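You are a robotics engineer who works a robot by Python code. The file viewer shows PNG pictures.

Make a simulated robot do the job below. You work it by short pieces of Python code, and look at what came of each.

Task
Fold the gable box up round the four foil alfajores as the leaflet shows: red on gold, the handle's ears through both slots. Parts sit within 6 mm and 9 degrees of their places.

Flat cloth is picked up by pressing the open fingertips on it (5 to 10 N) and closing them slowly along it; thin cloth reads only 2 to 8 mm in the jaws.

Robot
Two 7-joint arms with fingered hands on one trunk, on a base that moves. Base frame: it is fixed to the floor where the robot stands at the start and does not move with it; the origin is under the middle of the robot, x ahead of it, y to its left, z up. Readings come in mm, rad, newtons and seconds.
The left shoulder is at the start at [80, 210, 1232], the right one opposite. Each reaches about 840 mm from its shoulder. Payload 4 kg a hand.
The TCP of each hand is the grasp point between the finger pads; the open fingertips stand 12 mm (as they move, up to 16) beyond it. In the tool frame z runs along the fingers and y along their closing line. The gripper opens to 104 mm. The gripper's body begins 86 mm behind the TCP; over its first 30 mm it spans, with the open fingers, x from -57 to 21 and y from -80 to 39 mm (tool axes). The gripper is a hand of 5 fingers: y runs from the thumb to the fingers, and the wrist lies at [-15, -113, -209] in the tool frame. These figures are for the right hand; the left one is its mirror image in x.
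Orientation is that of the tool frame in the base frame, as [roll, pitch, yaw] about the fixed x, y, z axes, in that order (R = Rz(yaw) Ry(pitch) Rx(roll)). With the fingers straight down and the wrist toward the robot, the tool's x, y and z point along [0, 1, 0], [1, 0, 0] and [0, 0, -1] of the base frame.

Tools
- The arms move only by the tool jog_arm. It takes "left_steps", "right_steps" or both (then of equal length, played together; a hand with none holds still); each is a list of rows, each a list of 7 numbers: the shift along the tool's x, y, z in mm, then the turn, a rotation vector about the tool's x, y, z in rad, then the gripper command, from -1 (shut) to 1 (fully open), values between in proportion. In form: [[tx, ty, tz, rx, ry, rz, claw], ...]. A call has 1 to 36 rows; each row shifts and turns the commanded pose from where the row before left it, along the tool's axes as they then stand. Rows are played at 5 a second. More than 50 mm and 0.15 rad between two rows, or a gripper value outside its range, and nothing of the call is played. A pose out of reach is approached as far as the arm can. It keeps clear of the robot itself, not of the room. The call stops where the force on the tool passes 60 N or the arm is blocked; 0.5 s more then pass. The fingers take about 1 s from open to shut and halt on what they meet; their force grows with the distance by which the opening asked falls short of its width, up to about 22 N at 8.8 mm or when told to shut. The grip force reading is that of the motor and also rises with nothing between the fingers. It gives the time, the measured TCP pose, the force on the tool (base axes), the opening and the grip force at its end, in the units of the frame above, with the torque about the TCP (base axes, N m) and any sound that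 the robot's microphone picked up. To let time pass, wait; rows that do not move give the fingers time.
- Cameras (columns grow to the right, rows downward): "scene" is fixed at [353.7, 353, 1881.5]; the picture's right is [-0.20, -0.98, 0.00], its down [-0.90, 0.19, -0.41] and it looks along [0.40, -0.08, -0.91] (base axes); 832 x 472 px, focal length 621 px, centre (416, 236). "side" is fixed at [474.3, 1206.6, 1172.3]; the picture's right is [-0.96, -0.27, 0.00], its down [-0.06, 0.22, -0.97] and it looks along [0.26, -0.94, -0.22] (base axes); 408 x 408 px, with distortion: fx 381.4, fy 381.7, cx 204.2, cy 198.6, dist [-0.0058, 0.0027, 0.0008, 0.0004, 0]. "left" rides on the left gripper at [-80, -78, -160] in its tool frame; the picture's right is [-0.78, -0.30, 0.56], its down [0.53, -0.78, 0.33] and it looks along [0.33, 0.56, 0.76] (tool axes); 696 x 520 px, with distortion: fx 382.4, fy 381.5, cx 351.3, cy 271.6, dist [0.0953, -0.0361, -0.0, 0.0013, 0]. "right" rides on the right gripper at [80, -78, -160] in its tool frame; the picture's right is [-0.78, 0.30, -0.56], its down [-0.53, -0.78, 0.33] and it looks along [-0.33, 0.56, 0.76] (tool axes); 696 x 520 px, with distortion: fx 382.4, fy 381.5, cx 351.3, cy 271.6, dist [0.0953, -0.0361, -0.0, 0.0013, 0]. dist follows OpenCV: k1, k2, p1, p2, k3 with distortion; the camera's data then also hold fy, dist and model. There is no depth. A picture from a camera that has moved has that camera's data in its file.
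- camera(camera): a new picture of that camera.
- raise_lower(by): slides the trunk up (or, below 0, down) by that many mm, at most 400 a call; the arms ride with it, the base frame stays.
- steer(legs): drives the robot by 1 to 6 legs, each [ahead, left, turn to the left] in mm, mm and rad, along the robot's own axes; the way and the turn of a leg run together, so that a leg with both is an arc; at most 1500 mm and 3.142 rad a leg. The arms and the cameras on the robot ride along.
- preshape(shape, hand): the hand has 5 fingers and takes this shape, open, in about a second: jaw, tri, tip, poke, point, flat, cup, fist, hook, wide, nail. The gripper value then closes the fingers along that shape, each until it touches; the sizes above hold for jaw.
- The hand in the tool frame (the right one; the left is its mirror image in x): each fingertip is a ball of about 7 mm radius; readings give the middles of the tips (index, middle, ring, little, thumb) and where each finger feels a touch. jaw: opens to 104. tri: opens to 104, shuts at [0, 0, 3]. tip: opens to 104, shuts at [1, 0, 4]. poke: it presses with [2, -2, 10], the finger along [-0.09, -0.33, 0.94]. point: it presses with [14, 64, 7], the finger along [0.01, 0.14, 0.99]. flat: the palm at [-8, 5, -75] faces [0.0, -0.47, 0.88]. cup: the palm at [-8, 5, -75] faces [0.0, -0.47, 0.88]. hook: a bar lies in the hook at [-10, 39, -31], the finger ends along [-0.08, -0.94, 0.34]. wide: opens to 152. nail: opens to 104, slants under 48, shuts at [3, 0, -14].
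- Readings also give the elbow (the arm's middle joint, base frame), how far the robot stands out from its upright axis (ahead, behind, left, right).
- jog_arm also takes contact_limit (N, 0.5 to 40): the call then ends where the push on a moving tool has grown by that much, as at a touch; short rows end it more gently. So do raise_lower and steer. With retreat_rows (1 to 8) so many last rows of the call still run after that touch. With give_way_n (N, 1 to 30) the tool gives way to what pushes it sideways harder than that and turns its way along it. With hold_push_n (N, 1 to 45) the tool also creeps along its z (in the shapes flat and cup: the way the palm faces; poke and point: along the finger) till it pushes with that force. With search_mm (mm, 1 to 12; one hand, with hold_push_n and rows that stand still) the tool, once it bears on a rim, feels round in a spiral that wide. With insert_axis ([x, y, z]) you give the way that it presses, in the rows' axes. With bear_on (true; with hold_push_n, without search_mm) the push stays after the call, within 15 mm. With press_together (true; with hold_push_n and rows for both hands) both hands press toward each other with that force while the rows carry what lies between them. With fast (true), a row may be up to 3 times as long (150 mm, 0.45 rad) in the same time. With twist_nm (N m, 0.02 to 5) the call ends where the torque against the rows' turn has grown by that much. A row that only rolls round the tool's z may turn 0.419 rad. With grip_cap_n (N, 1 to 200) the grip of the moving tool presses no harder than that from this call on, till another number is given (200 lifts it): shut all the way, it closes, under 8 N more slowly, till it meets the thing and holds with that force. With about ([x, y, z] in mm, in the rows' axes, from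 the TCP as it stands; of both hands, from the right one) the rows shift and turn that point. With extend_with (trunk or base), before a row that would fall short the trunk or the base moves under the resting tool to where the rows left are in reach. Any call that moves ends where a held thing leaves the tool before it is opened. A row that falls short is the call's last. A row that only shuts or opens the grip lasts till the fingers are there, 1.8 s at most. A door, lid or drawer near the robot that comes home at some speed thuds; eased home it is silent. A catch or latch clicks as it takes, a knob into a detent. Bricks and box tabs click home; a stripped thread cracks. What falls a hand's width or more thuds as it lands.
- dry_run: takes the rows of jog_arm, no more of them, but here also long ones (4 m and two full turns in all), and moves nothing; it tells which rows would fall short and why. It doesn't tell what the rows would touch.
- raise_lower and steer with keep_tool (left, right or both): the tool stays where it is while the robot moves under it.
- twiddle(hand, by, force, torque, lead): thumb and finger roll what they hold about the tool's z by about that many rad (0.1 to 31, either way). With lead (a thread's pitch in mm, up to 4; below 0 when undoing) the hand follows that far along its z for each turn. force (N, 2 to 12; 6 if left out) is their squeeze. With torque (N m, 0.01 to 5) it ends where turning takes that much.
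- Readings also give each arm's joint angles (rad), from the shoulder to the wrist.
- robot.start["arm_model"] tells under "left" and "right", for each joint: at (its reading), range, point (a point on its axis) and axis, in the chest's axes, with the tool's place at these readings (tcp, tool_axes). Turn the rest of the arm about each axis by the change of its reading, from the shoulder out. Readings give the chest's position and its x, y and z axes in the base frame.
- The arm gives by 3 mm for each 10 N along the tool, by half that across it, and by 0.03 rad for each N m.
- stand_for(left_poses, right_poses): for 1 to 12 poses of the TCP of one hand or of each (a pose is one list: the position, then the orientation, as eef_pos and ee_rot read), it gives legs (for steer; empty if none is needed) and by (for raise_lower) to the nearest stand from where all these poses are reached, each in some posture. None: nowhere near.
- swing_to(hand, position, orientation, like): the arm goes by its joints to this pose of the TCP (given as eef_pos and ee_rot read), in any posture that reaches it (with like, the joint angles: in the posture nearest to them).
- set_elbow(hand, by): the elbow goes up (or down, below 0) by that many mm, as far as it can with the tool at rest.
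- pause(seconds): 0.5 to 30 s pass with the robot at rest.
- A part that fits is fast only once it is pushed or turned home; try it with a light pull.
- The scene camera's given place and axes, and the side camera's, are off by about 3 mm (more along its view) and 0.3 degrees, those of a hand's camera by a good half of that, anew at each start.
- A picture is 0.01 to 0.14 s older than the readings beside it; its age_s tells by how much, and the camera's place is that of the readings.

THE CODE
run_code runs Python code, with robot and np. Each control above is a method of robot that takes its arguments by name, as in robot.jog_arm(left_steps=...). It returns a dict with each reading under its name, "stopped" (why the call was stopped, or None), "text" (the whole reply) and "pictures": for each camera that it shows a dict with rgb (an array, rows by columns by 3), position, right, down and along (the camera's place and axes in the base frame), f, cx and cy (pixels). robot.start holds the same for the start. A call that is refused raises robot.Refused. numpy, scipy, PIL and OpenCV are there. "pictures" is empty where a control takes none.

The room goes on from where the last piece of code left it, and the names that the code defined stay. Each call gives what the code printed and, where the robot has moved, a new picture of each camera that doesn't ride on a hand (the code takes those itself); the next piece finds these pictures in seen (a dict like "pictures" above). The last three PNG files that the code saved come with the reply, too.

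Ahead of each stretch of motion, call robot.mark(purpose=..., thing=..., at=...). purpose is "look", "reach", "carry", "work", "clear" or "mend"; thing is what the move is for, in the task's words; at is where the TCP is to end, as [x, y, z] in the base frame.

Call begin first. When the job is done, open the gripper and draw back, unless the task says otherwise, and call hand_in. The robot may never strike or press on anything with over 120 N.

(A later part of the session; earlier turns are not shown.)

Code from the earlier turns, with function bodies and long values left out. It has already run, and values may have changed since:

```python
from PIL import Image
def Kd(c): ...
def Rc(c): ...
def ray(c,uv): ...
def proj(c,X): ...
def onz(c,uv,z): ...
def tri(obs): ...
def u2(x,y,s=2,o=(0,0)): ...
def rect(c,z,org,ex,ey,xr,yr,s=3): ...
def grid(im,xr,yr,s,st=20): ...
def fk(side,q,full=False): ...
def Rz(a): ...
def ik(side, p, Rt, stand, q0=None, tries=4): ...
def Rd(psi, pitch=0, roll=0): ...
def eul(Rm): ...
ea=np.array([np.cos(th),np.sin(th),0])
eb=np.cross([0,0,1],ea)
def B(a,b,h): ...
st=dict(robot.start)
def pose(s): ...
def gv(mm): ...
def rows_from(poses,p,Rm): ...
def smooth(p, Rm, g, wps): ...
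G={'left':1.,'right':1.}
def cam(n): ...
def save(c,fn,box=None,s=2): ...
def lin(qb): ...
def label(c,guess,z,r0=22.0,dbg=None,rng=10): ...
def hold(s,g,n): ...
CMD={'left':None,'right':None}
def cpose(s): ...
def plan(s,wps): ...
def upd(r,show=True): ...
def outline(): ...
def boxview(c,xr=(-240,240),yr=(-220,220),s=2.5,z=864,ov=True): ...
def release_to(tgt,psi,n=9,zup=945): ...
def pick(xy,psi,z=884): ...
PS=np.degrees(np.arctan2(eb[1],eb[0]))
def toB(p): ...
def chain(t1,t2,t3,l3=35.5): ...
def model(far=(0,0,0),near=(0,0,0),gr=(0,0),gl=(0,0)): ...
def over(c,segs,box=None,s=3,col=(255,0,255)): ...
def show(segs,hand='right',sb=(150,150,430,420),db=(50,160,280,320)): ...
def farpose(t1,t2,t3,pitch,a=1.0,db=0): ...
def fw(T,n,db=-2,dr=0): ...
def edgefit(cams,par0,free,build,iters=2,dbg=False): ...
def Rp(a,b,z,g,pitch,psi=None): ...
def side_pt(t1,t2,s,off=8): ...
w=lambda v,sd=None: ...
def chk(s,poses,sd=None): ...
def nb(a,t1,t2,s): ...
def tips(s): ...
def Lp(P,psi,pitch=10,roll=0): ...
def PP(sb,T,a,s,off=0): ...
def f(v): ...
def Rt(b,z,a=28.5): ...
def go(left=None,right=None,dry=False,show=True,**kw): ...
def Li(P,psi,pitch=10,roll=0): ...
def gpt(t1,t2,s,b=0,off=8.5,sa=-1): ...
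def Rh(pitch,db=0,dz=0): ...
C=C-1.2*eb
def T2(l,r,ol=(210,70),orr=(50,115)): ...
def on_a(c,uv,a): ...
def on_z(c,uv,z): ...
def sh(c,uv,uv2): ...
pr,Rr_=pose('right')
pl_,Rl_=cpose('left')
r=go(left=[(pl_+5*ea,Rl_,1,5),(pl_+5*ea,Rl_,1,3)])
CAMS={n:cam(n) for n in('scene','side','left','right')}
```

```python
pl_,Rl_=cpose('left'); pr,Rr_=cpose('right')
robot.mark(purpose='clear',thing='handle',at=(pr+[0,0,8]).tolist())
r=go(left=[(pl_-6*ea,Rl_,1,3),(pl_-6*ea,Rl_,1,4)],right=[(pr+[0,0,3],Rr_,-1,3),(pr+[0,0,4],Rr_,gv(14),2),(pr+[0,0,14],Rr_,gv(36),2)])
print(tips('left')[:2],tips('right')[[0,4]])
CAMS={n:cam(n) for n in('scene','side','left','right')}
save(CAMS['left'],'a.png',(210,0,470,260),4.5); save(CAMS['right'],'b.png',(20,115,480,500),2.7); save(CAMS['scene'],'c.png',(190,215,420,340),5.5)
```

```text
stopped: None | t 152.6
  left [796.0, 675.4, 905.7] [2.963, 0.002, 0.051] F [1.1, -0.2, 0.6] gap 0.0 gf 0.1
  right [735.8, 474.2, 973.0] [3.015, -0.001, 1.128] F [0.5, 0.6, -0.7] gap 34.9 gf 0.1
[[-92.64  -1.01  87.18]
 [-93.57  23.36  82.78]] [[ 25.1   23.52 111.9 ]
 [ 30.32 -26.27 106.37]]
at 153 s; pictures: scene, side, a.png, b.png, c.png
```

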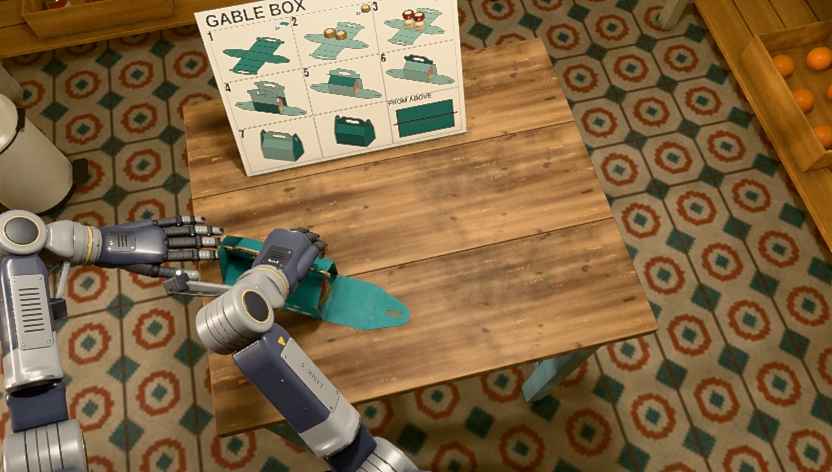

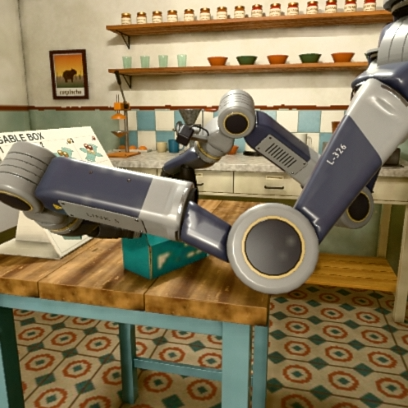

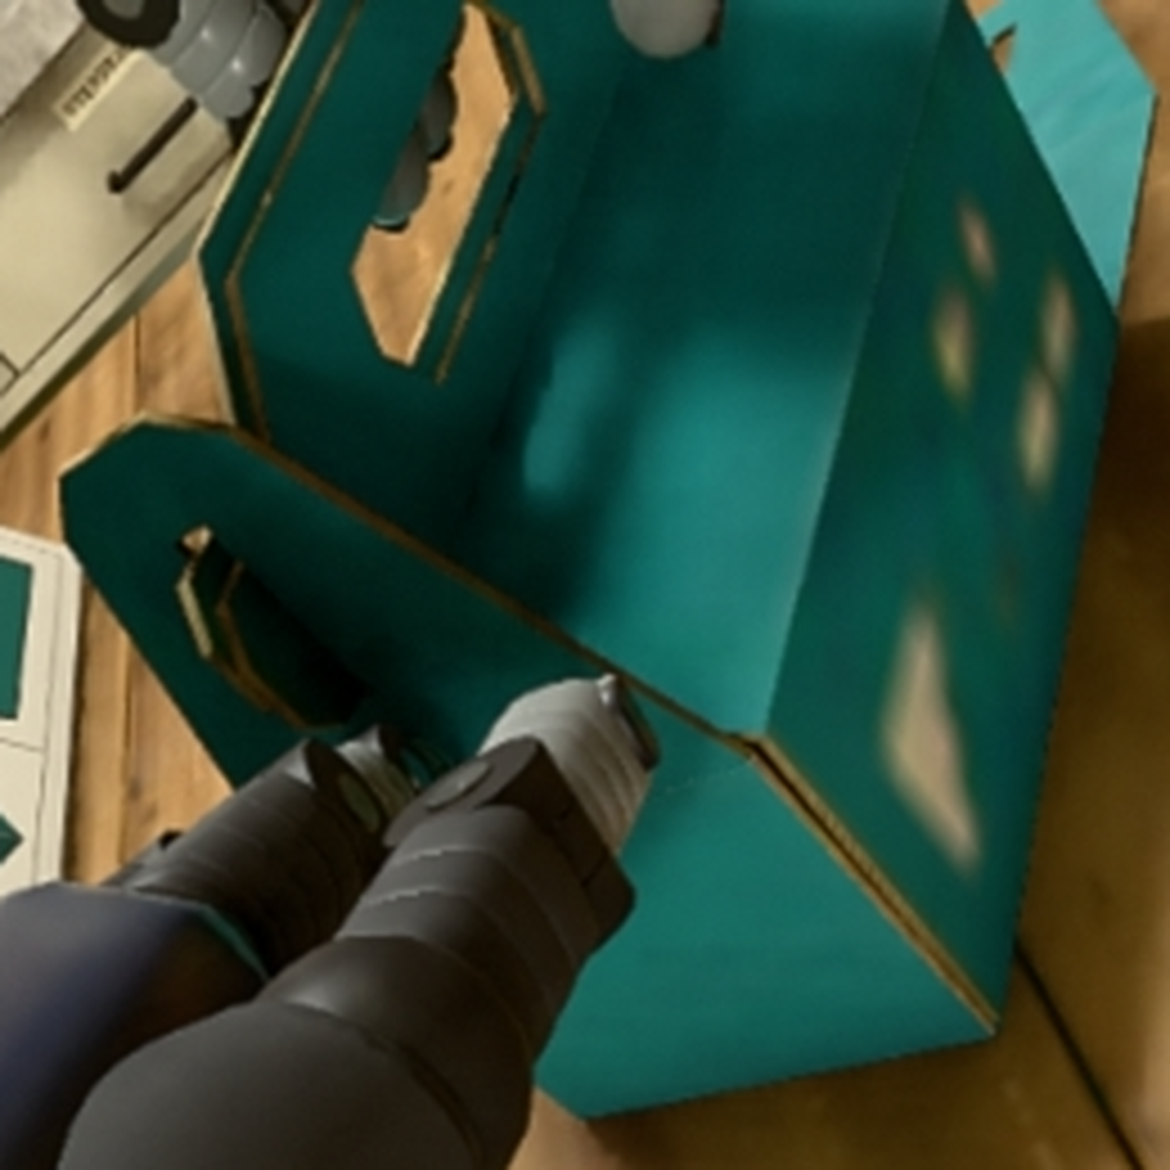

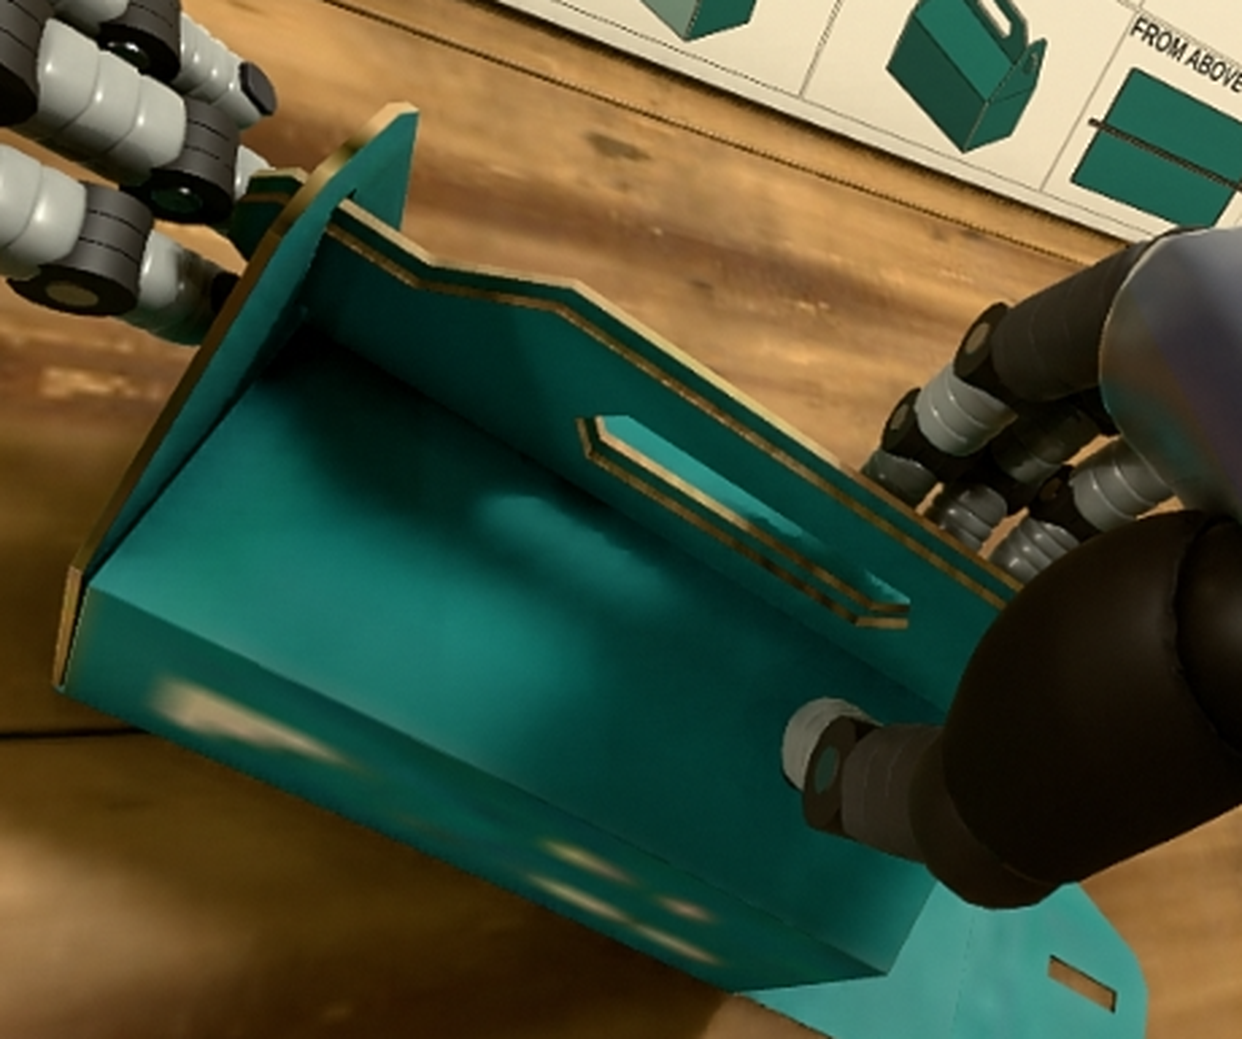

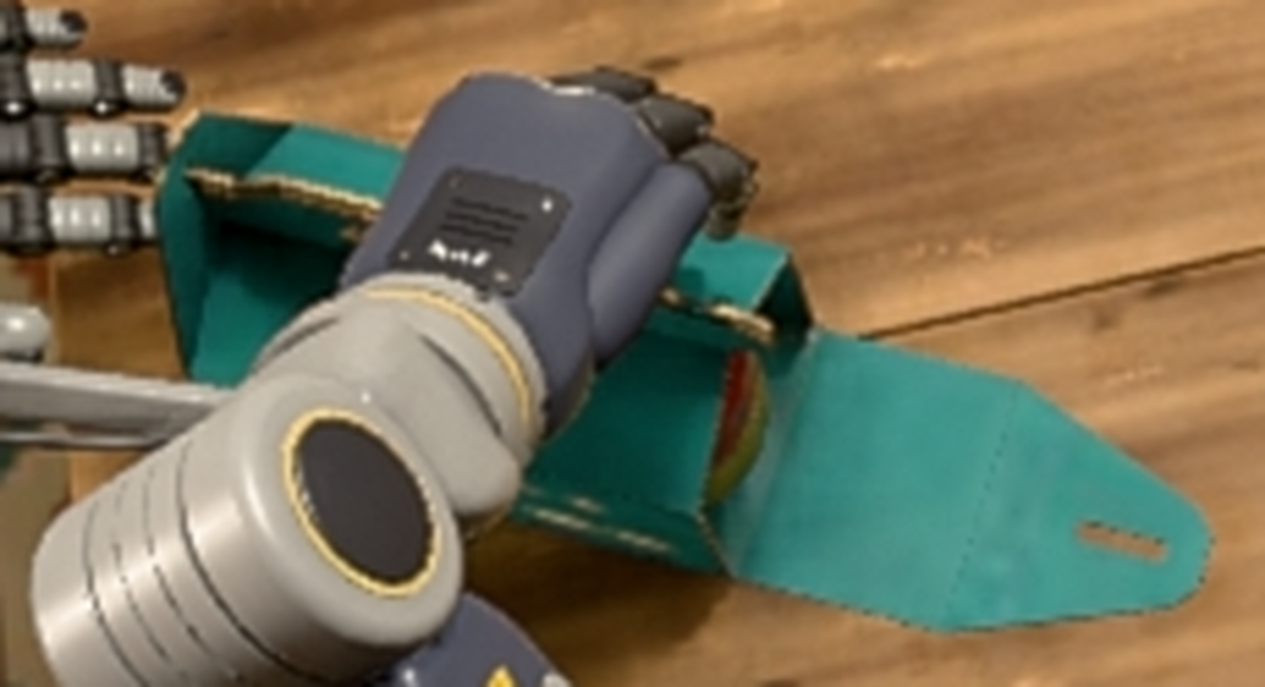

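```python
robot.mark(purpose='reach',thing='right end flap',at=B(204,0,10).tolist())
go(right=[(B(50,0,150),Rd(PS,5),gv(45),3),(B(120,0,160),Rd(PS,2),gv(70),3),(B(200,0,75),Rd(PS),gv(100),4)])
r=upd(robot.preshape(shape='nail',hand='right'),False); G['right']=1
go(right=[(B(204,0,8),Rd(PS),gv(46),4),(B(204,0,6),Rd(PS),gv(46),2)]); print(st['right_fingertips'])
CAMS={n:cam(n) for n in('scene','side','left','right')}
save(CAMS['right'],'a.png',s=1.8); Image.fromarray(boxview(CAMS['right'],(70,250),(-70,70),6,862.5)).save('b.png'); save(CAMS['scene'],'c.png',(190,215,420,340),5.5)
```

```text
stopped: None | t 155.2
  left [796.2, 675.5, 905.5] [2.963, 0.002, 0.051] F [0.3, 0.1, -0.3] gap 0.0 gf 0.1
  right [665.6, 321.2, 932.8] [-3.14, -0.001, 1.127] F [0.4, 0.4, -0.6] gap 96.9 gf 0.1
stopped: None | t 157.7
  left [796.0, 675.1, 905.8] [2.963, 0.002, 0.051] F [-0.4, 0.2, 0.0] gap 0.0 gf 0.0
  right [662.7, 318.2, 861.7] [-3.14, 0.001, 1.128] F [0.2, -0.8, -0.1] gap 46.8 gf 0.0
[[0.8, 29.1, -13.4], [-8.5, -4.6, -47.4], [-25.0, -7.6, -55.1], [-36.7, -7.4, -61.5], [0.8, -29.9, -14.1]]
at 158 s; pictures: scene, side, a.png, b.png, c.png
```

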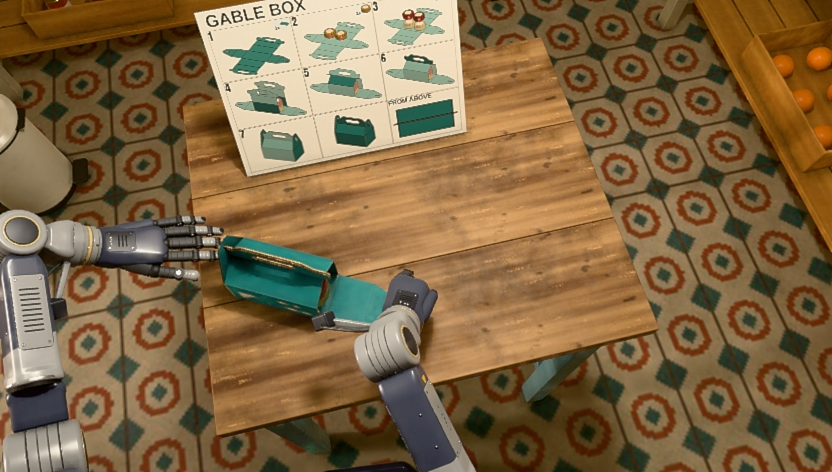

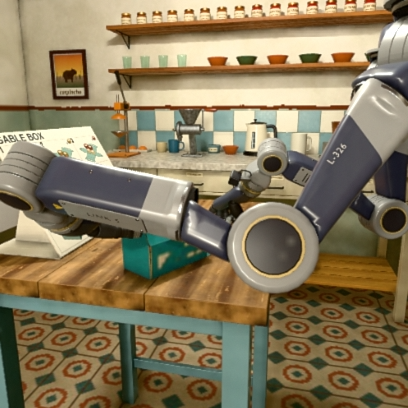

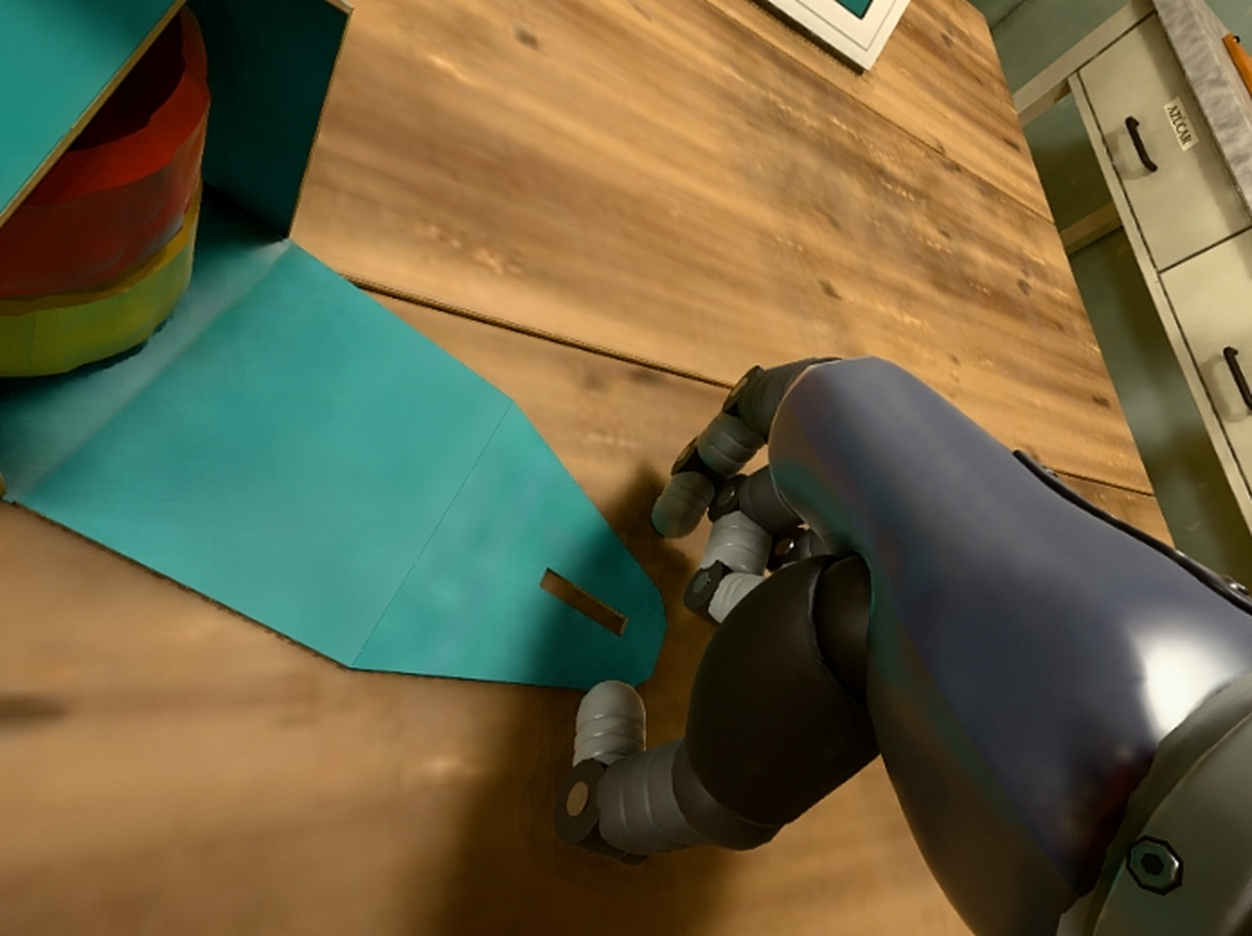

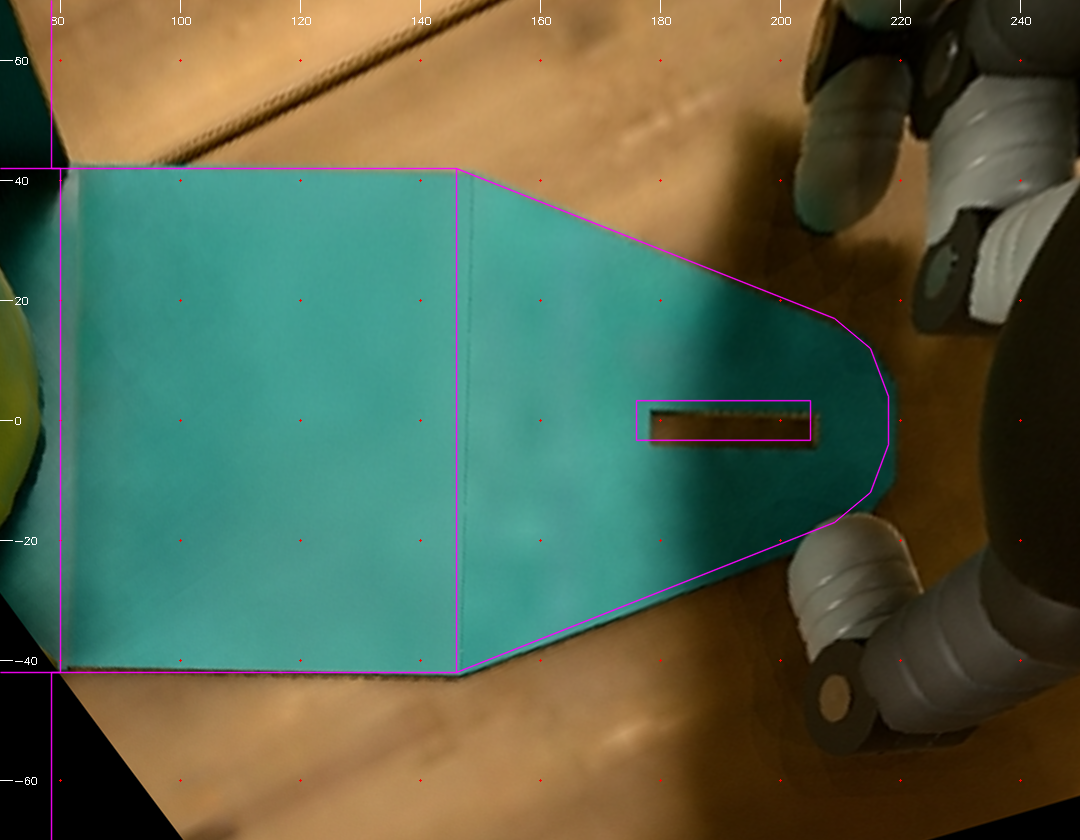

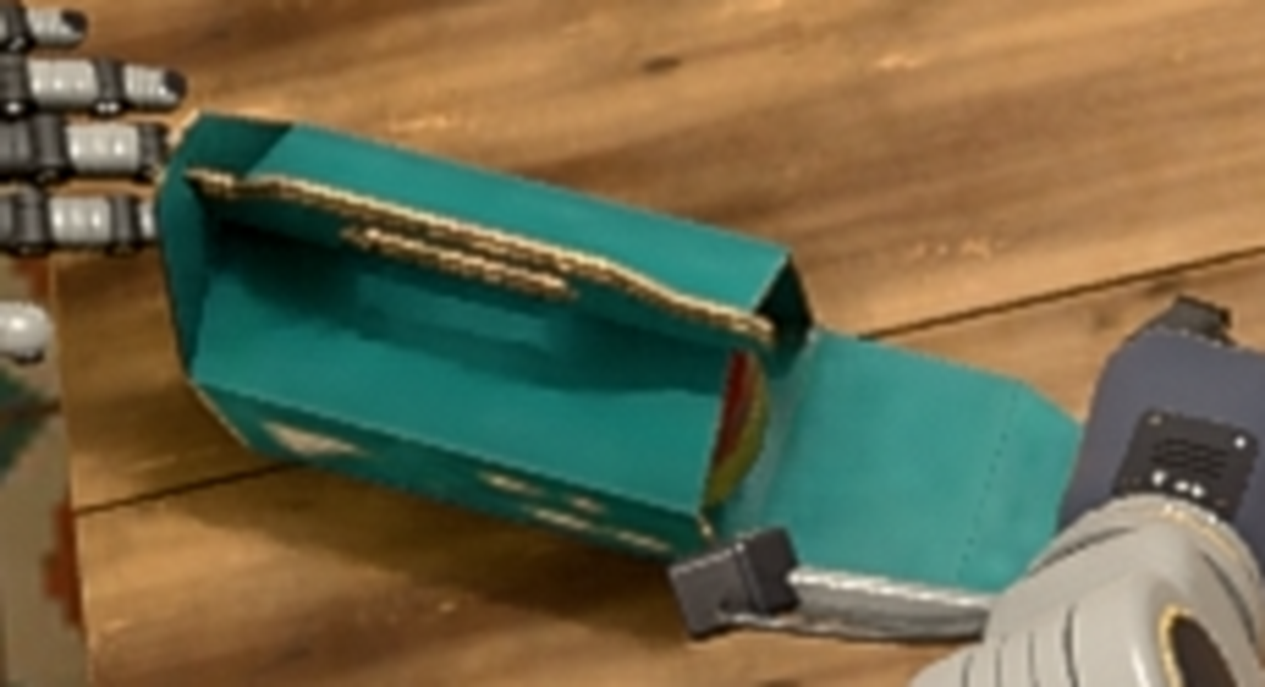

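```python
th=np.radians(-115.4-0.8); C=C+1.7*ea+1.4*eb; ea=np.array([np.cos(th),np.sin(th),0]); eb=np.cross([0,0,1],ea); PS=np.degrees(np.arctan2(eb[1],eb[0]))
CMD['right']=None; print(toB(pose('right')[0]))
go(right=[(B(204.5,-1,-4),Rd(PS),gv(46),2),(B(204.5,-1,-9),Rd(PS),gv(46),3)],contact_limit=2.5)
r=upd(robot.jog_arm(right_steps=hold('right',gv(46),4),hold_push_n=3)); print(tips('right')[[0,4]])
ok=r.get('right_touch'); print(ok)
cR=cam('right'); Image.fromarray(boxview(cR,(150,250),(-50,50),8,862)).save('b.png')
```

```text
[201.09   1.24   1.2 ]
stopped: None | t 159.0
  left [795.9, 675.1, 905.9] [2.965, 0.002, 0.051] F [-0.1, -0.5, 0.9] gap 0.0 gf 0.0
  right [658.9, 316.0, 852.9] [3.14, 0.001, 1.111] F [1.0, -0.4, 2.4] gap 45.8 gf 0.0
  extra {'right_touch': [[5.1, 26.6, -5.7], None, None, None, [-3.2, -24.8, -5.8]]}
stopped: None | t 160.0
  left [795.8, 675.1, 905.8] [2.963, 0.002, 0.051] F [0.19, 0.0, 0.35] gap 0.0 gf 0.1
  right [658.8, 315.9, 852.9] [3.14, 0.001, 1.112] F [0.18, -0.29, 3.01] gap 45.8 gf 0.0
  extra {'right_touch': [[5.2, 27.1, -6.7], None, None, None, [-2.5, -24.5, -6.7]]}
[[204.11  28.74   6.45]
 [204.02 -32.56   6.75]]
[[5.2, 27.1, -6.7], None, None, None, [-2.5, -24.5, -6.7]]
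at 160 s; pictures: scene, side, b.png
```

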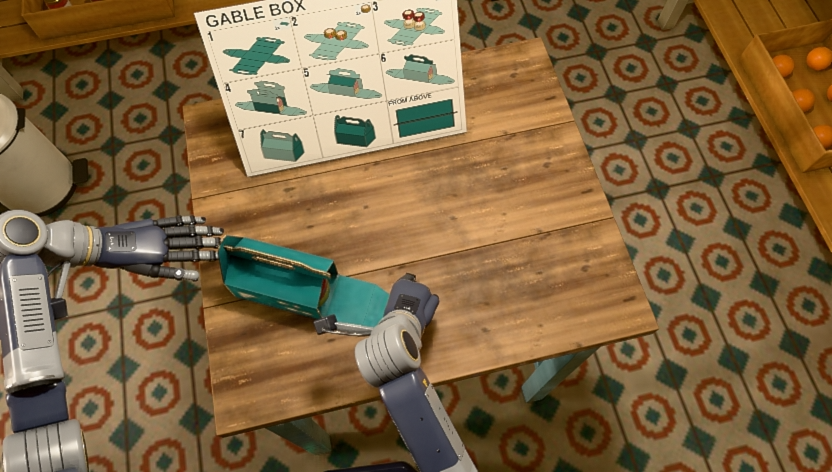

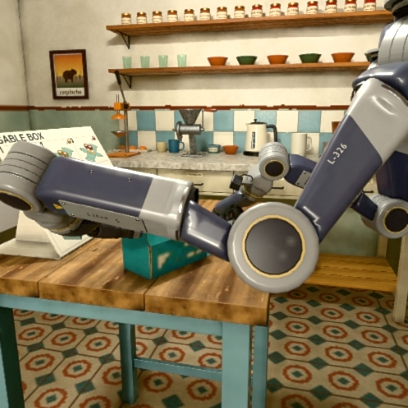

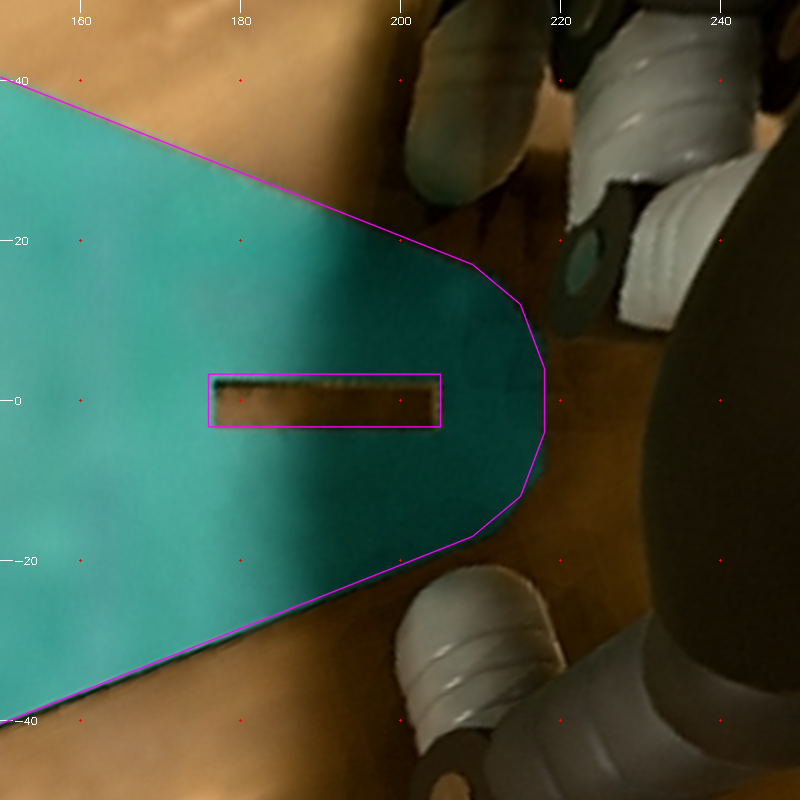

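```python
r=upd(robot.jog_arm(right_steps=hold('right',-1,2),hold_push_n=3,grip_cap_n=5)); G['right']=-1; CMD['right']=None; print(st['right_fingertips'])
gq=np.array([5,0,-7.]); p0,R0_=pose('right'); g0=toB(p0+R0_@gq); print(g0)
def ga(t,roll):
    Rm=Rd(PS,0,roll); rad=g0[0]-80; t=np.radians(t)
    return B(80+rad*np.cos(t),g0[1],g0[2]+rad*np.sin(t))-Rm@gq,Rm
if 25<st['right_finger_gap']<45:
    robot.mark(purpose='work',thing='right end flap, fold up',at=ga(30,-20)[0].tolist())
    go(right=[(*ga(2.5,-1),-1,2),(*ga(10,-8),-1,3),(*ga(20,-16),-1,3),(*ga(30,-23),-1,3)]); print(st['right_fingertips'])
cR=cam('right'); Image.fromarray(over(cR,model(far=(90,144,90),near=(90,144,90),gl=(90,90),gr=(30,30)),None,1.8)).save('a.png')
```

```text
stopped: None | t 160.9
  left [795.9, 675.0, 905.9] [2.965, 0.002, 0.051] F [-0.08, -0.06, -0.31] gap 0.0 gf 0.1
  right [658.4, 314.5, 855.4] [-3.141, 0.001, 1.111] F [0.62, -0.64, 2.17] gap 33.1 gf 4.6
  extra {'right_touch': [[5.9, 17.7, -5.4], None, None, None, [7.3, -21.7, -8.0]]}
[[2.4, 21.9, -12.6], [-9.2, -4.1, -46.7], [-25.6, -7.4, -55.4], [-36.7, -7.4, -61.5], [1.3, -27.6, -13.9]]
[201.31  -0.97   1.89]
stopped: None | t 163.6
  left [796.1, 675.4, 905.9] [2.962, 0.004, 0.053] F [1.4, 1.2, -0.3] gap 96.2 gf 0.0
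  right [664.5, 328.8, 916.2] [3.139, 0.4, 1.112] F [-0.7, -2.3, 1.2] gap 32.3 gf 5.3
  extra {'left_touch': [[-15.4, 102.0, -23.5], None, None, None, None], 'right_touch': [[5.6, 18.8, -7.2], None, None, None, [7.1, -19.7, -8.1]]}
[[1.6, 22.8, -14.2], [-9.6, -3.2, -56.6], [-25.2, -4.6, -63.4], [-35.8, -6.3, -68.6], [2.0, -24.8, -14.8]]
at 164 s; pictures: scene, side, a.png
```

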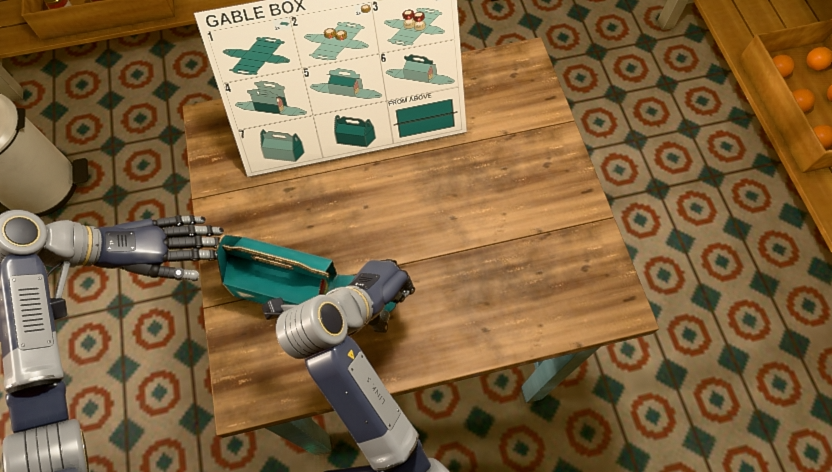

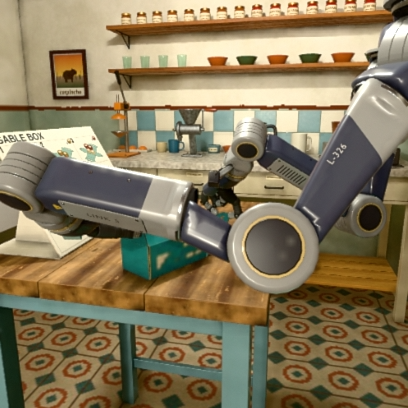

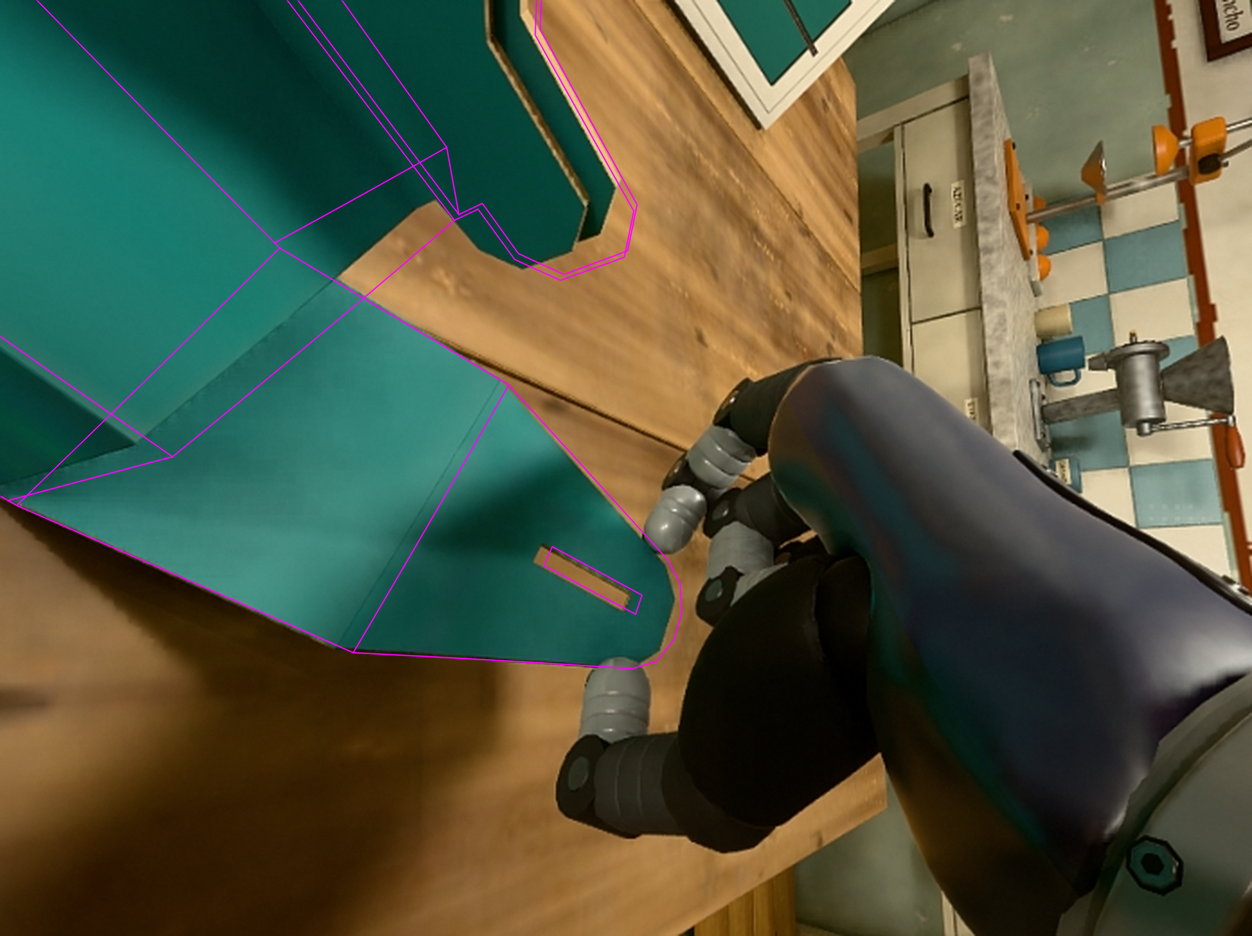

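```python
print(g0,gq,C,ea,eb,PS)
print(st['text'] if 'text' in st else st.keys())
for n in ('scene','side','right'):
    c=cam(n); save(c,n+'.png')
```

```text
[201.31  -0.97   1.89] [ 5.  0. -7.] [750.37 499.18 860.5 ] [-0.44 -0.9   0.  ] [ 0.9  -0.44  0.  ] -26.199999999999996
clock: 163.6
left_eef_pos: [796.1, 675.4, 905.9]
left_ee_rot: [2.962, 0.004, 0.053]
left_force: [1.4, 1.2, -0.3]
left_torque: [-0.08, 0.04, 0.07]
left_finger_gap: 96.2
left_finger_force: 0.0
left_shape: flat
left_fingertips: [[-10.9, 96.3, -24.9], [9.9, 105.3, -19.2], [32.7, 96.9, -24.7], [54.8, 76.5, -37.2], [-39.7, 55.9, -46.4]]
left_touch: [[-15.4, 102.0, -23.5], -, -, -, -]
left_joint angles: [0.654, 0.85, -0.581, 1.002, 1.267, -1.71, -1.463]
left_elbow: [512.0, 808.6, 1023.1]
right_eef_pos: [664.5, 328.8, 916.2]
right_ee_rot: [3.139, 0.4, 1.112]
right_force: [-0.7, -2.3, 1.2]
right_torque: [0.05, -0.01, -0.02]
right_finger_gap: 32.3
right_finger_force: 5.3
right_shape: nail
right_fingertips: [[1.6, 22.8, -14.2], [-9.6, -3.2, -56.6], [-25.2, -4.6, -63.4], [-35.8, -6.3, -68.6], [2.0, -24.8, -14.8]]
right_touch: [[5.6, 18.8, -7.2], -, -, -, [7.1, -19.7, -8.1]]
right_joint angles: [-0.86, 0.38, 0.295, 1.735, -0.883, -1.826, 0.463]
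right_elbow: [360.6, 335.4, 949.8]
right joints allow a turn about the tool's z of: [2.443, -1.396]
trunk travel left (down, up): [-609.0, 231.0]
robot x, y, heading: [237.9, 477.4, -0.082]
stands out: [613.0, 270.0, 442.0, 300.0]
chest position: [241.8, 480.1, 1235.3]
chest axes: [[0.9967, -0.0807, -0.0024], [0.0807, 0.9967, -0.0009], [0.0025, 0.0007, 1.0]]
at 164 s; pictures: scene.png, side.png, right.png
```

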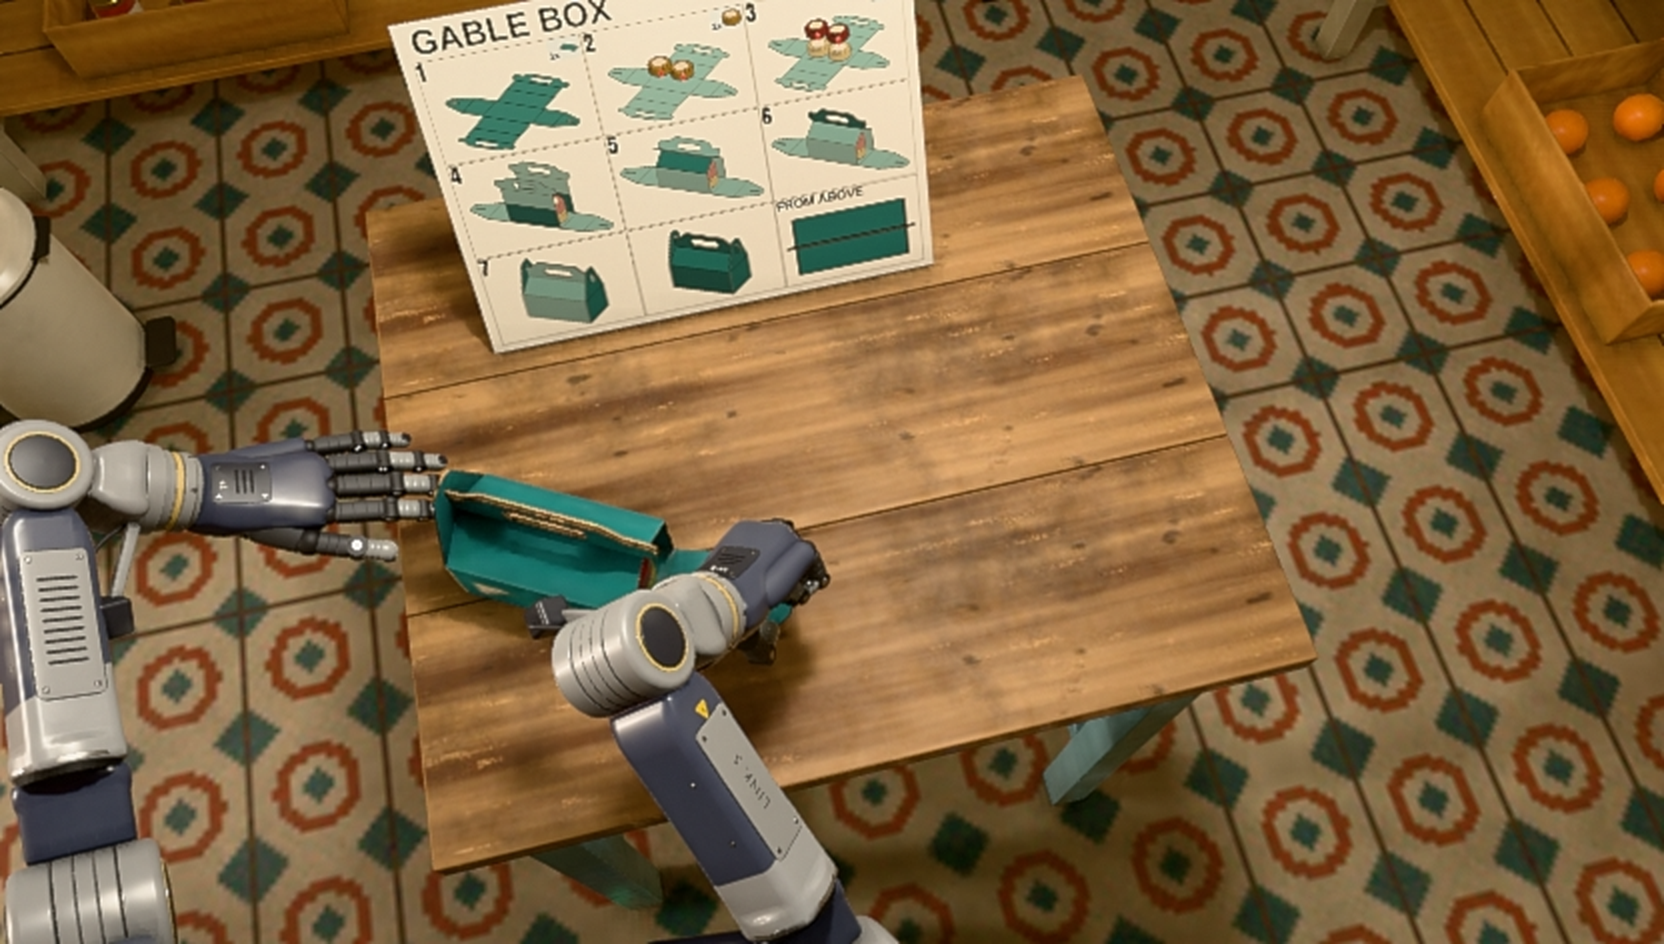

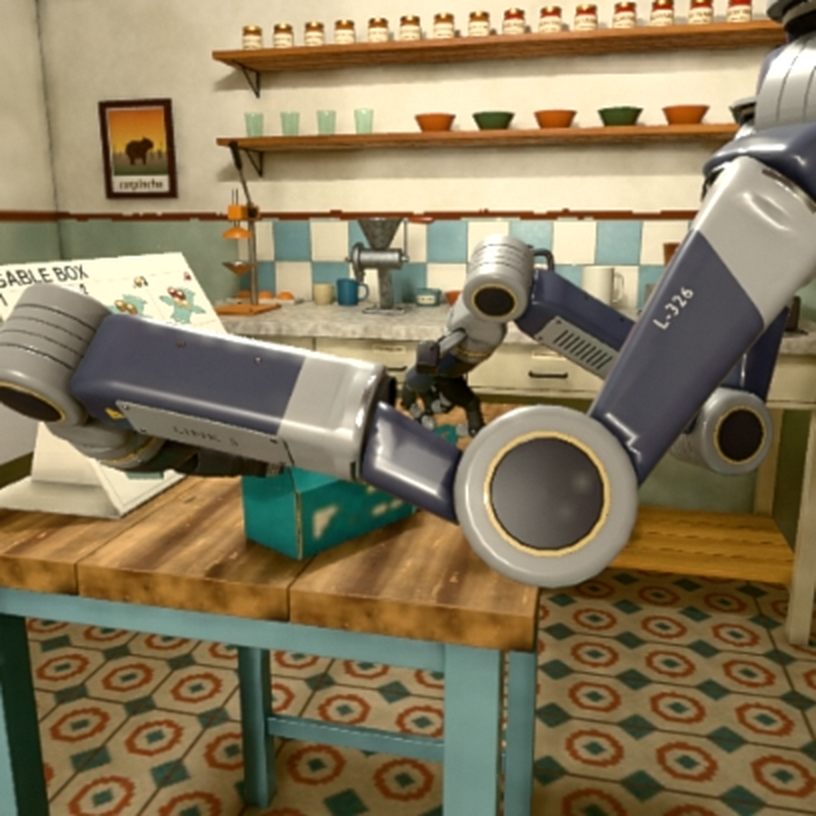

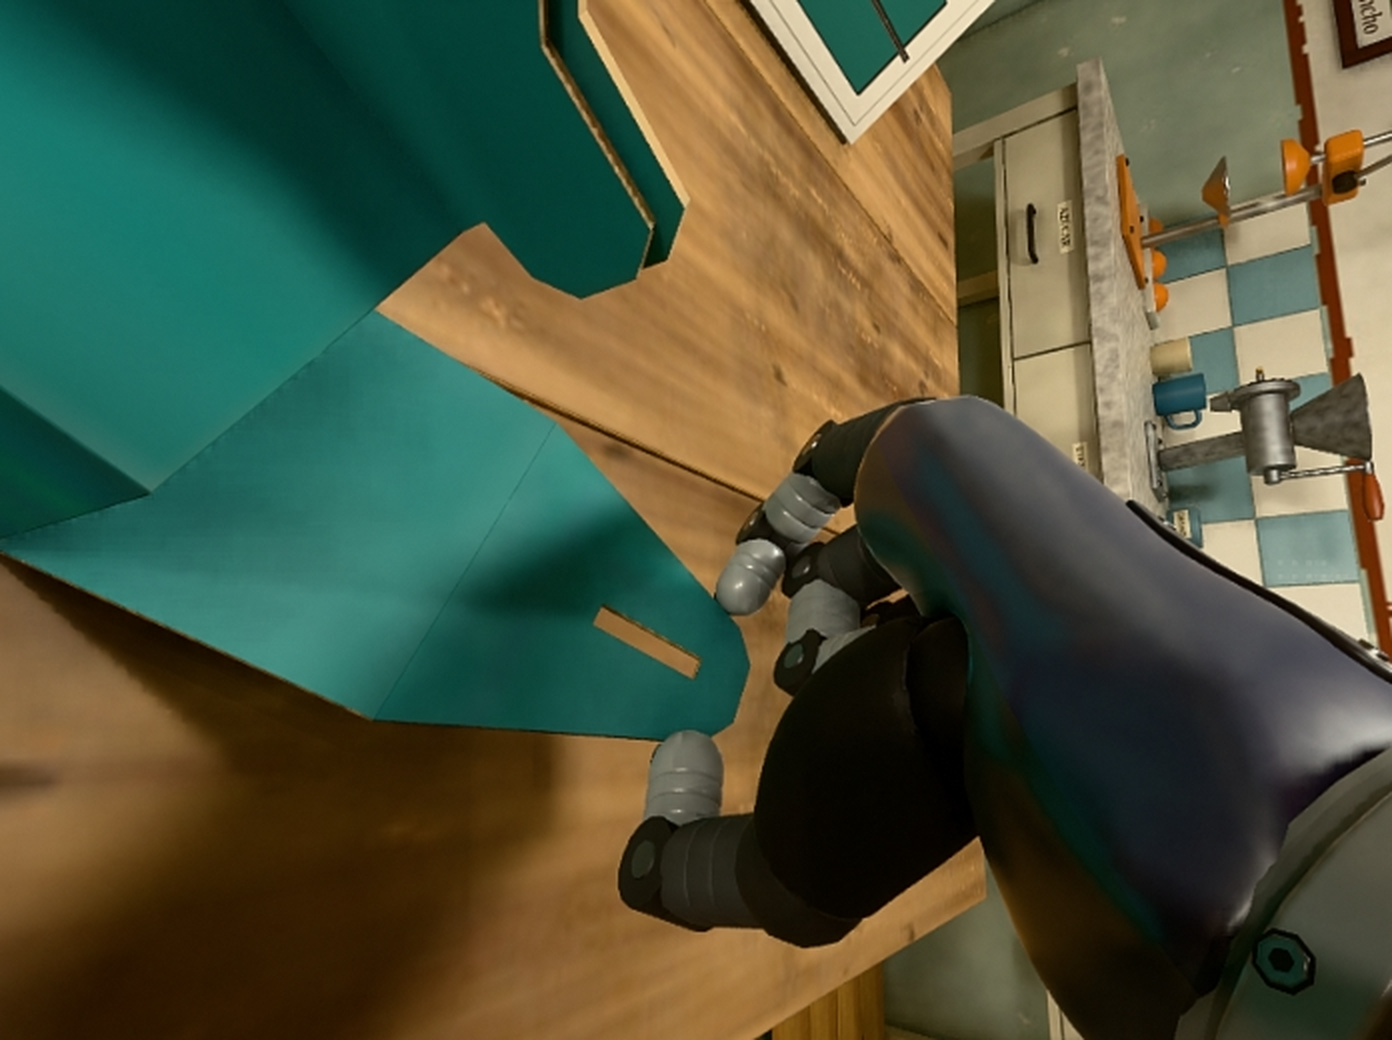

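```python
def ga2(t,roll,rad=123.5,a0=77.3):
    Rm=Rd(PS,0,roll); t=np.radians(t)
    return B(a0+rad*np.cos(t),g0[1],1.3+rad*np.sin(t))-Rm@gq,Rm
print('now',toB(cpose('right')[0]),toB(ga2(29.7,-23,124.1)[0]))
P=[ga2(t,r) for t,r in ((40,-26),(50,-28),(60,-30),(70,-30),(76,-30))]
for p,Rm in P:
    print('tcp',np.round(toB(p)),'cam',np.round(toB(p+Rm@np.array([80,-78,-160]))),'wrist',np.round(toB(p+Rm@np.array([-15,-113,-209]))))
chk('right',P)
print(tips('left'))
go(right=[(p,Rm,-1,3) for p,Rm in P],dry=True)
```

```text
now [192.39  -0.97  58.06] [192.43  -0.97  58.3 ]
tcp [179.  -1.  77.] cam [ 37. -79. 185.] wrist [ 101. -114.  271.]
tcp [164.  -1.  92.] cam [ 19. -79. 196.] wrist [  80. -114.  284.]
tcp [147.  -1. 105.] cam [ -2. -79. 203.] wrist [  55. -114.  293.]
tcp [127.  -1. 114.] cam [-22. -79. 212.] wrist [  36. -114.  302.]
tcp [115.  -1. 118.] cam [-34. -79. 216.] wrist [  23. -114.  306.]
0 [-0.87  0.46  0.26  1.67 -0.95 -1.89  0.42] elbow [377. 347. 958.] wrist [ 597.  456. 1132.] tcp [670. 339. 937.]
0 [-0.87  0.54  0.24  1.61 -1.   -1.92  0.39] elbow [392. 361. 967.] wrist [ 606.  476. 1144.] tcp [677. 352. 953.]
0 [-0.87  0.62  0.22  1.52 -1.04 -1.95  0.39] elbow [406. 376. 979.] wrist [ 617.  498. 1154.] tcp [685. 368. 965.]
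0 [-0.88  0.68  0.21  1.45 -1.05 -1.96  0.41] elbow [416. 388. 989.] wrist [ 626.  515. 1163.] tcp [693. 385. 974.]
0 [-0.89  0.72  0.2   1.4  -1.05 -1.96  0.42] elbow [421. 395. 996.] wrist [ 631.  526. 1167.] tcp [699. 396. 978.]
[[ -94.26   -2.03   87.14]
 [ -95.8    20.93   83.06]
 [-115.01   36.32   86.88]
 [-145.28   44.74   95.45]
 [-118.26  -48.4   101.2 ]]
every row is in reach
right fingertips at the last pose, as now bent (base frame): [[723.0, 395.0, 987.0], [705.0, 416.0, 1029.0], [699.0, 408.0, 1043.0], [695.0, 402.0, 1053.0], [681.0, 416.0, 988.0]]
at 164 s; pictures: scene, side
```

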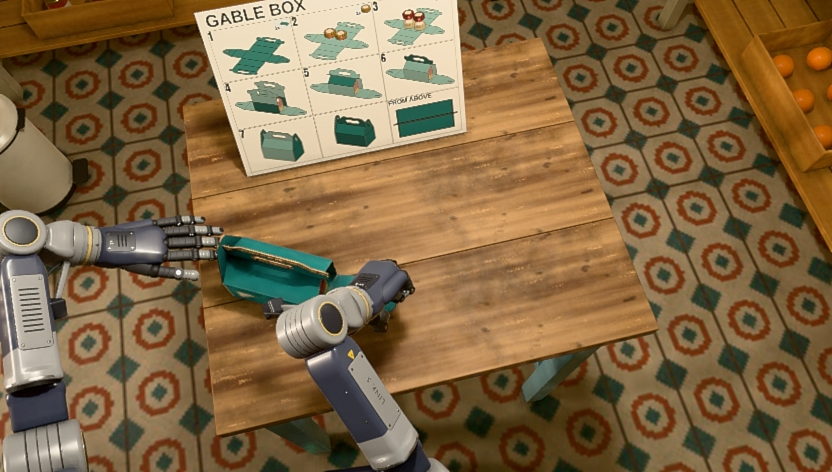

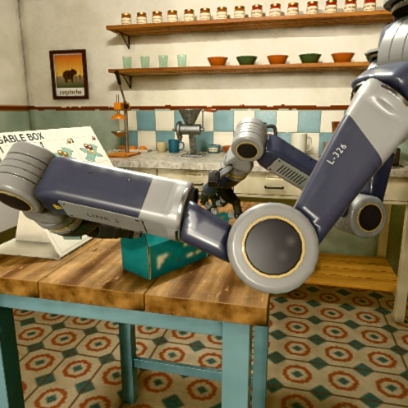

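```python
P=[ga2(t,r,rad) for t,r,rad in ((39,-25.5,123.8),(49,-28,123.5),(59,-30,123.3),(68,-30,123.2))]
robot.mark(purpose="work",thing="right gable of the box",at=[float(x) for x in P[-1][0]])
r=go(right=[(p,Rm,-1,3) for p,Rm in P])
print(st['right_touch'],st['left_touch'],r.get('heard'))
C0=C.copy(); C=C0-2.7*ea
segs=model((90,145,90),(90,145,90),(68,68),(90,90))
show(segs)
```

```text
stopped: None | t 166.5
  left [794.9, 676.5, 905.9] [2.964, 0.004, 0.054] F [1.7, 2.1, -0.3] gap 96.2 gf 0.1
  right [690.3, 381.9, 970.6] [3.137, 0.516, 1.11] F [-0.5, -2.1, 2.8] gap 32.4 gf 4.7
  extra {'left_touch': [[-15.8, 107.3, -31.5], None, None, None, None], 'right_touch': [[4.7, 18.9, -6.5], None, None, None, [8.0, -19.6, -8.1]]}
[[4.7, 18.9, -6.5], None, None, None, [8.0, -19.6, -8.1]] [[-15.8, 107.3, -31.5], None, None, None, None] None
at 167 s; pictures: scene, side, a.png, b.png, c.png
```

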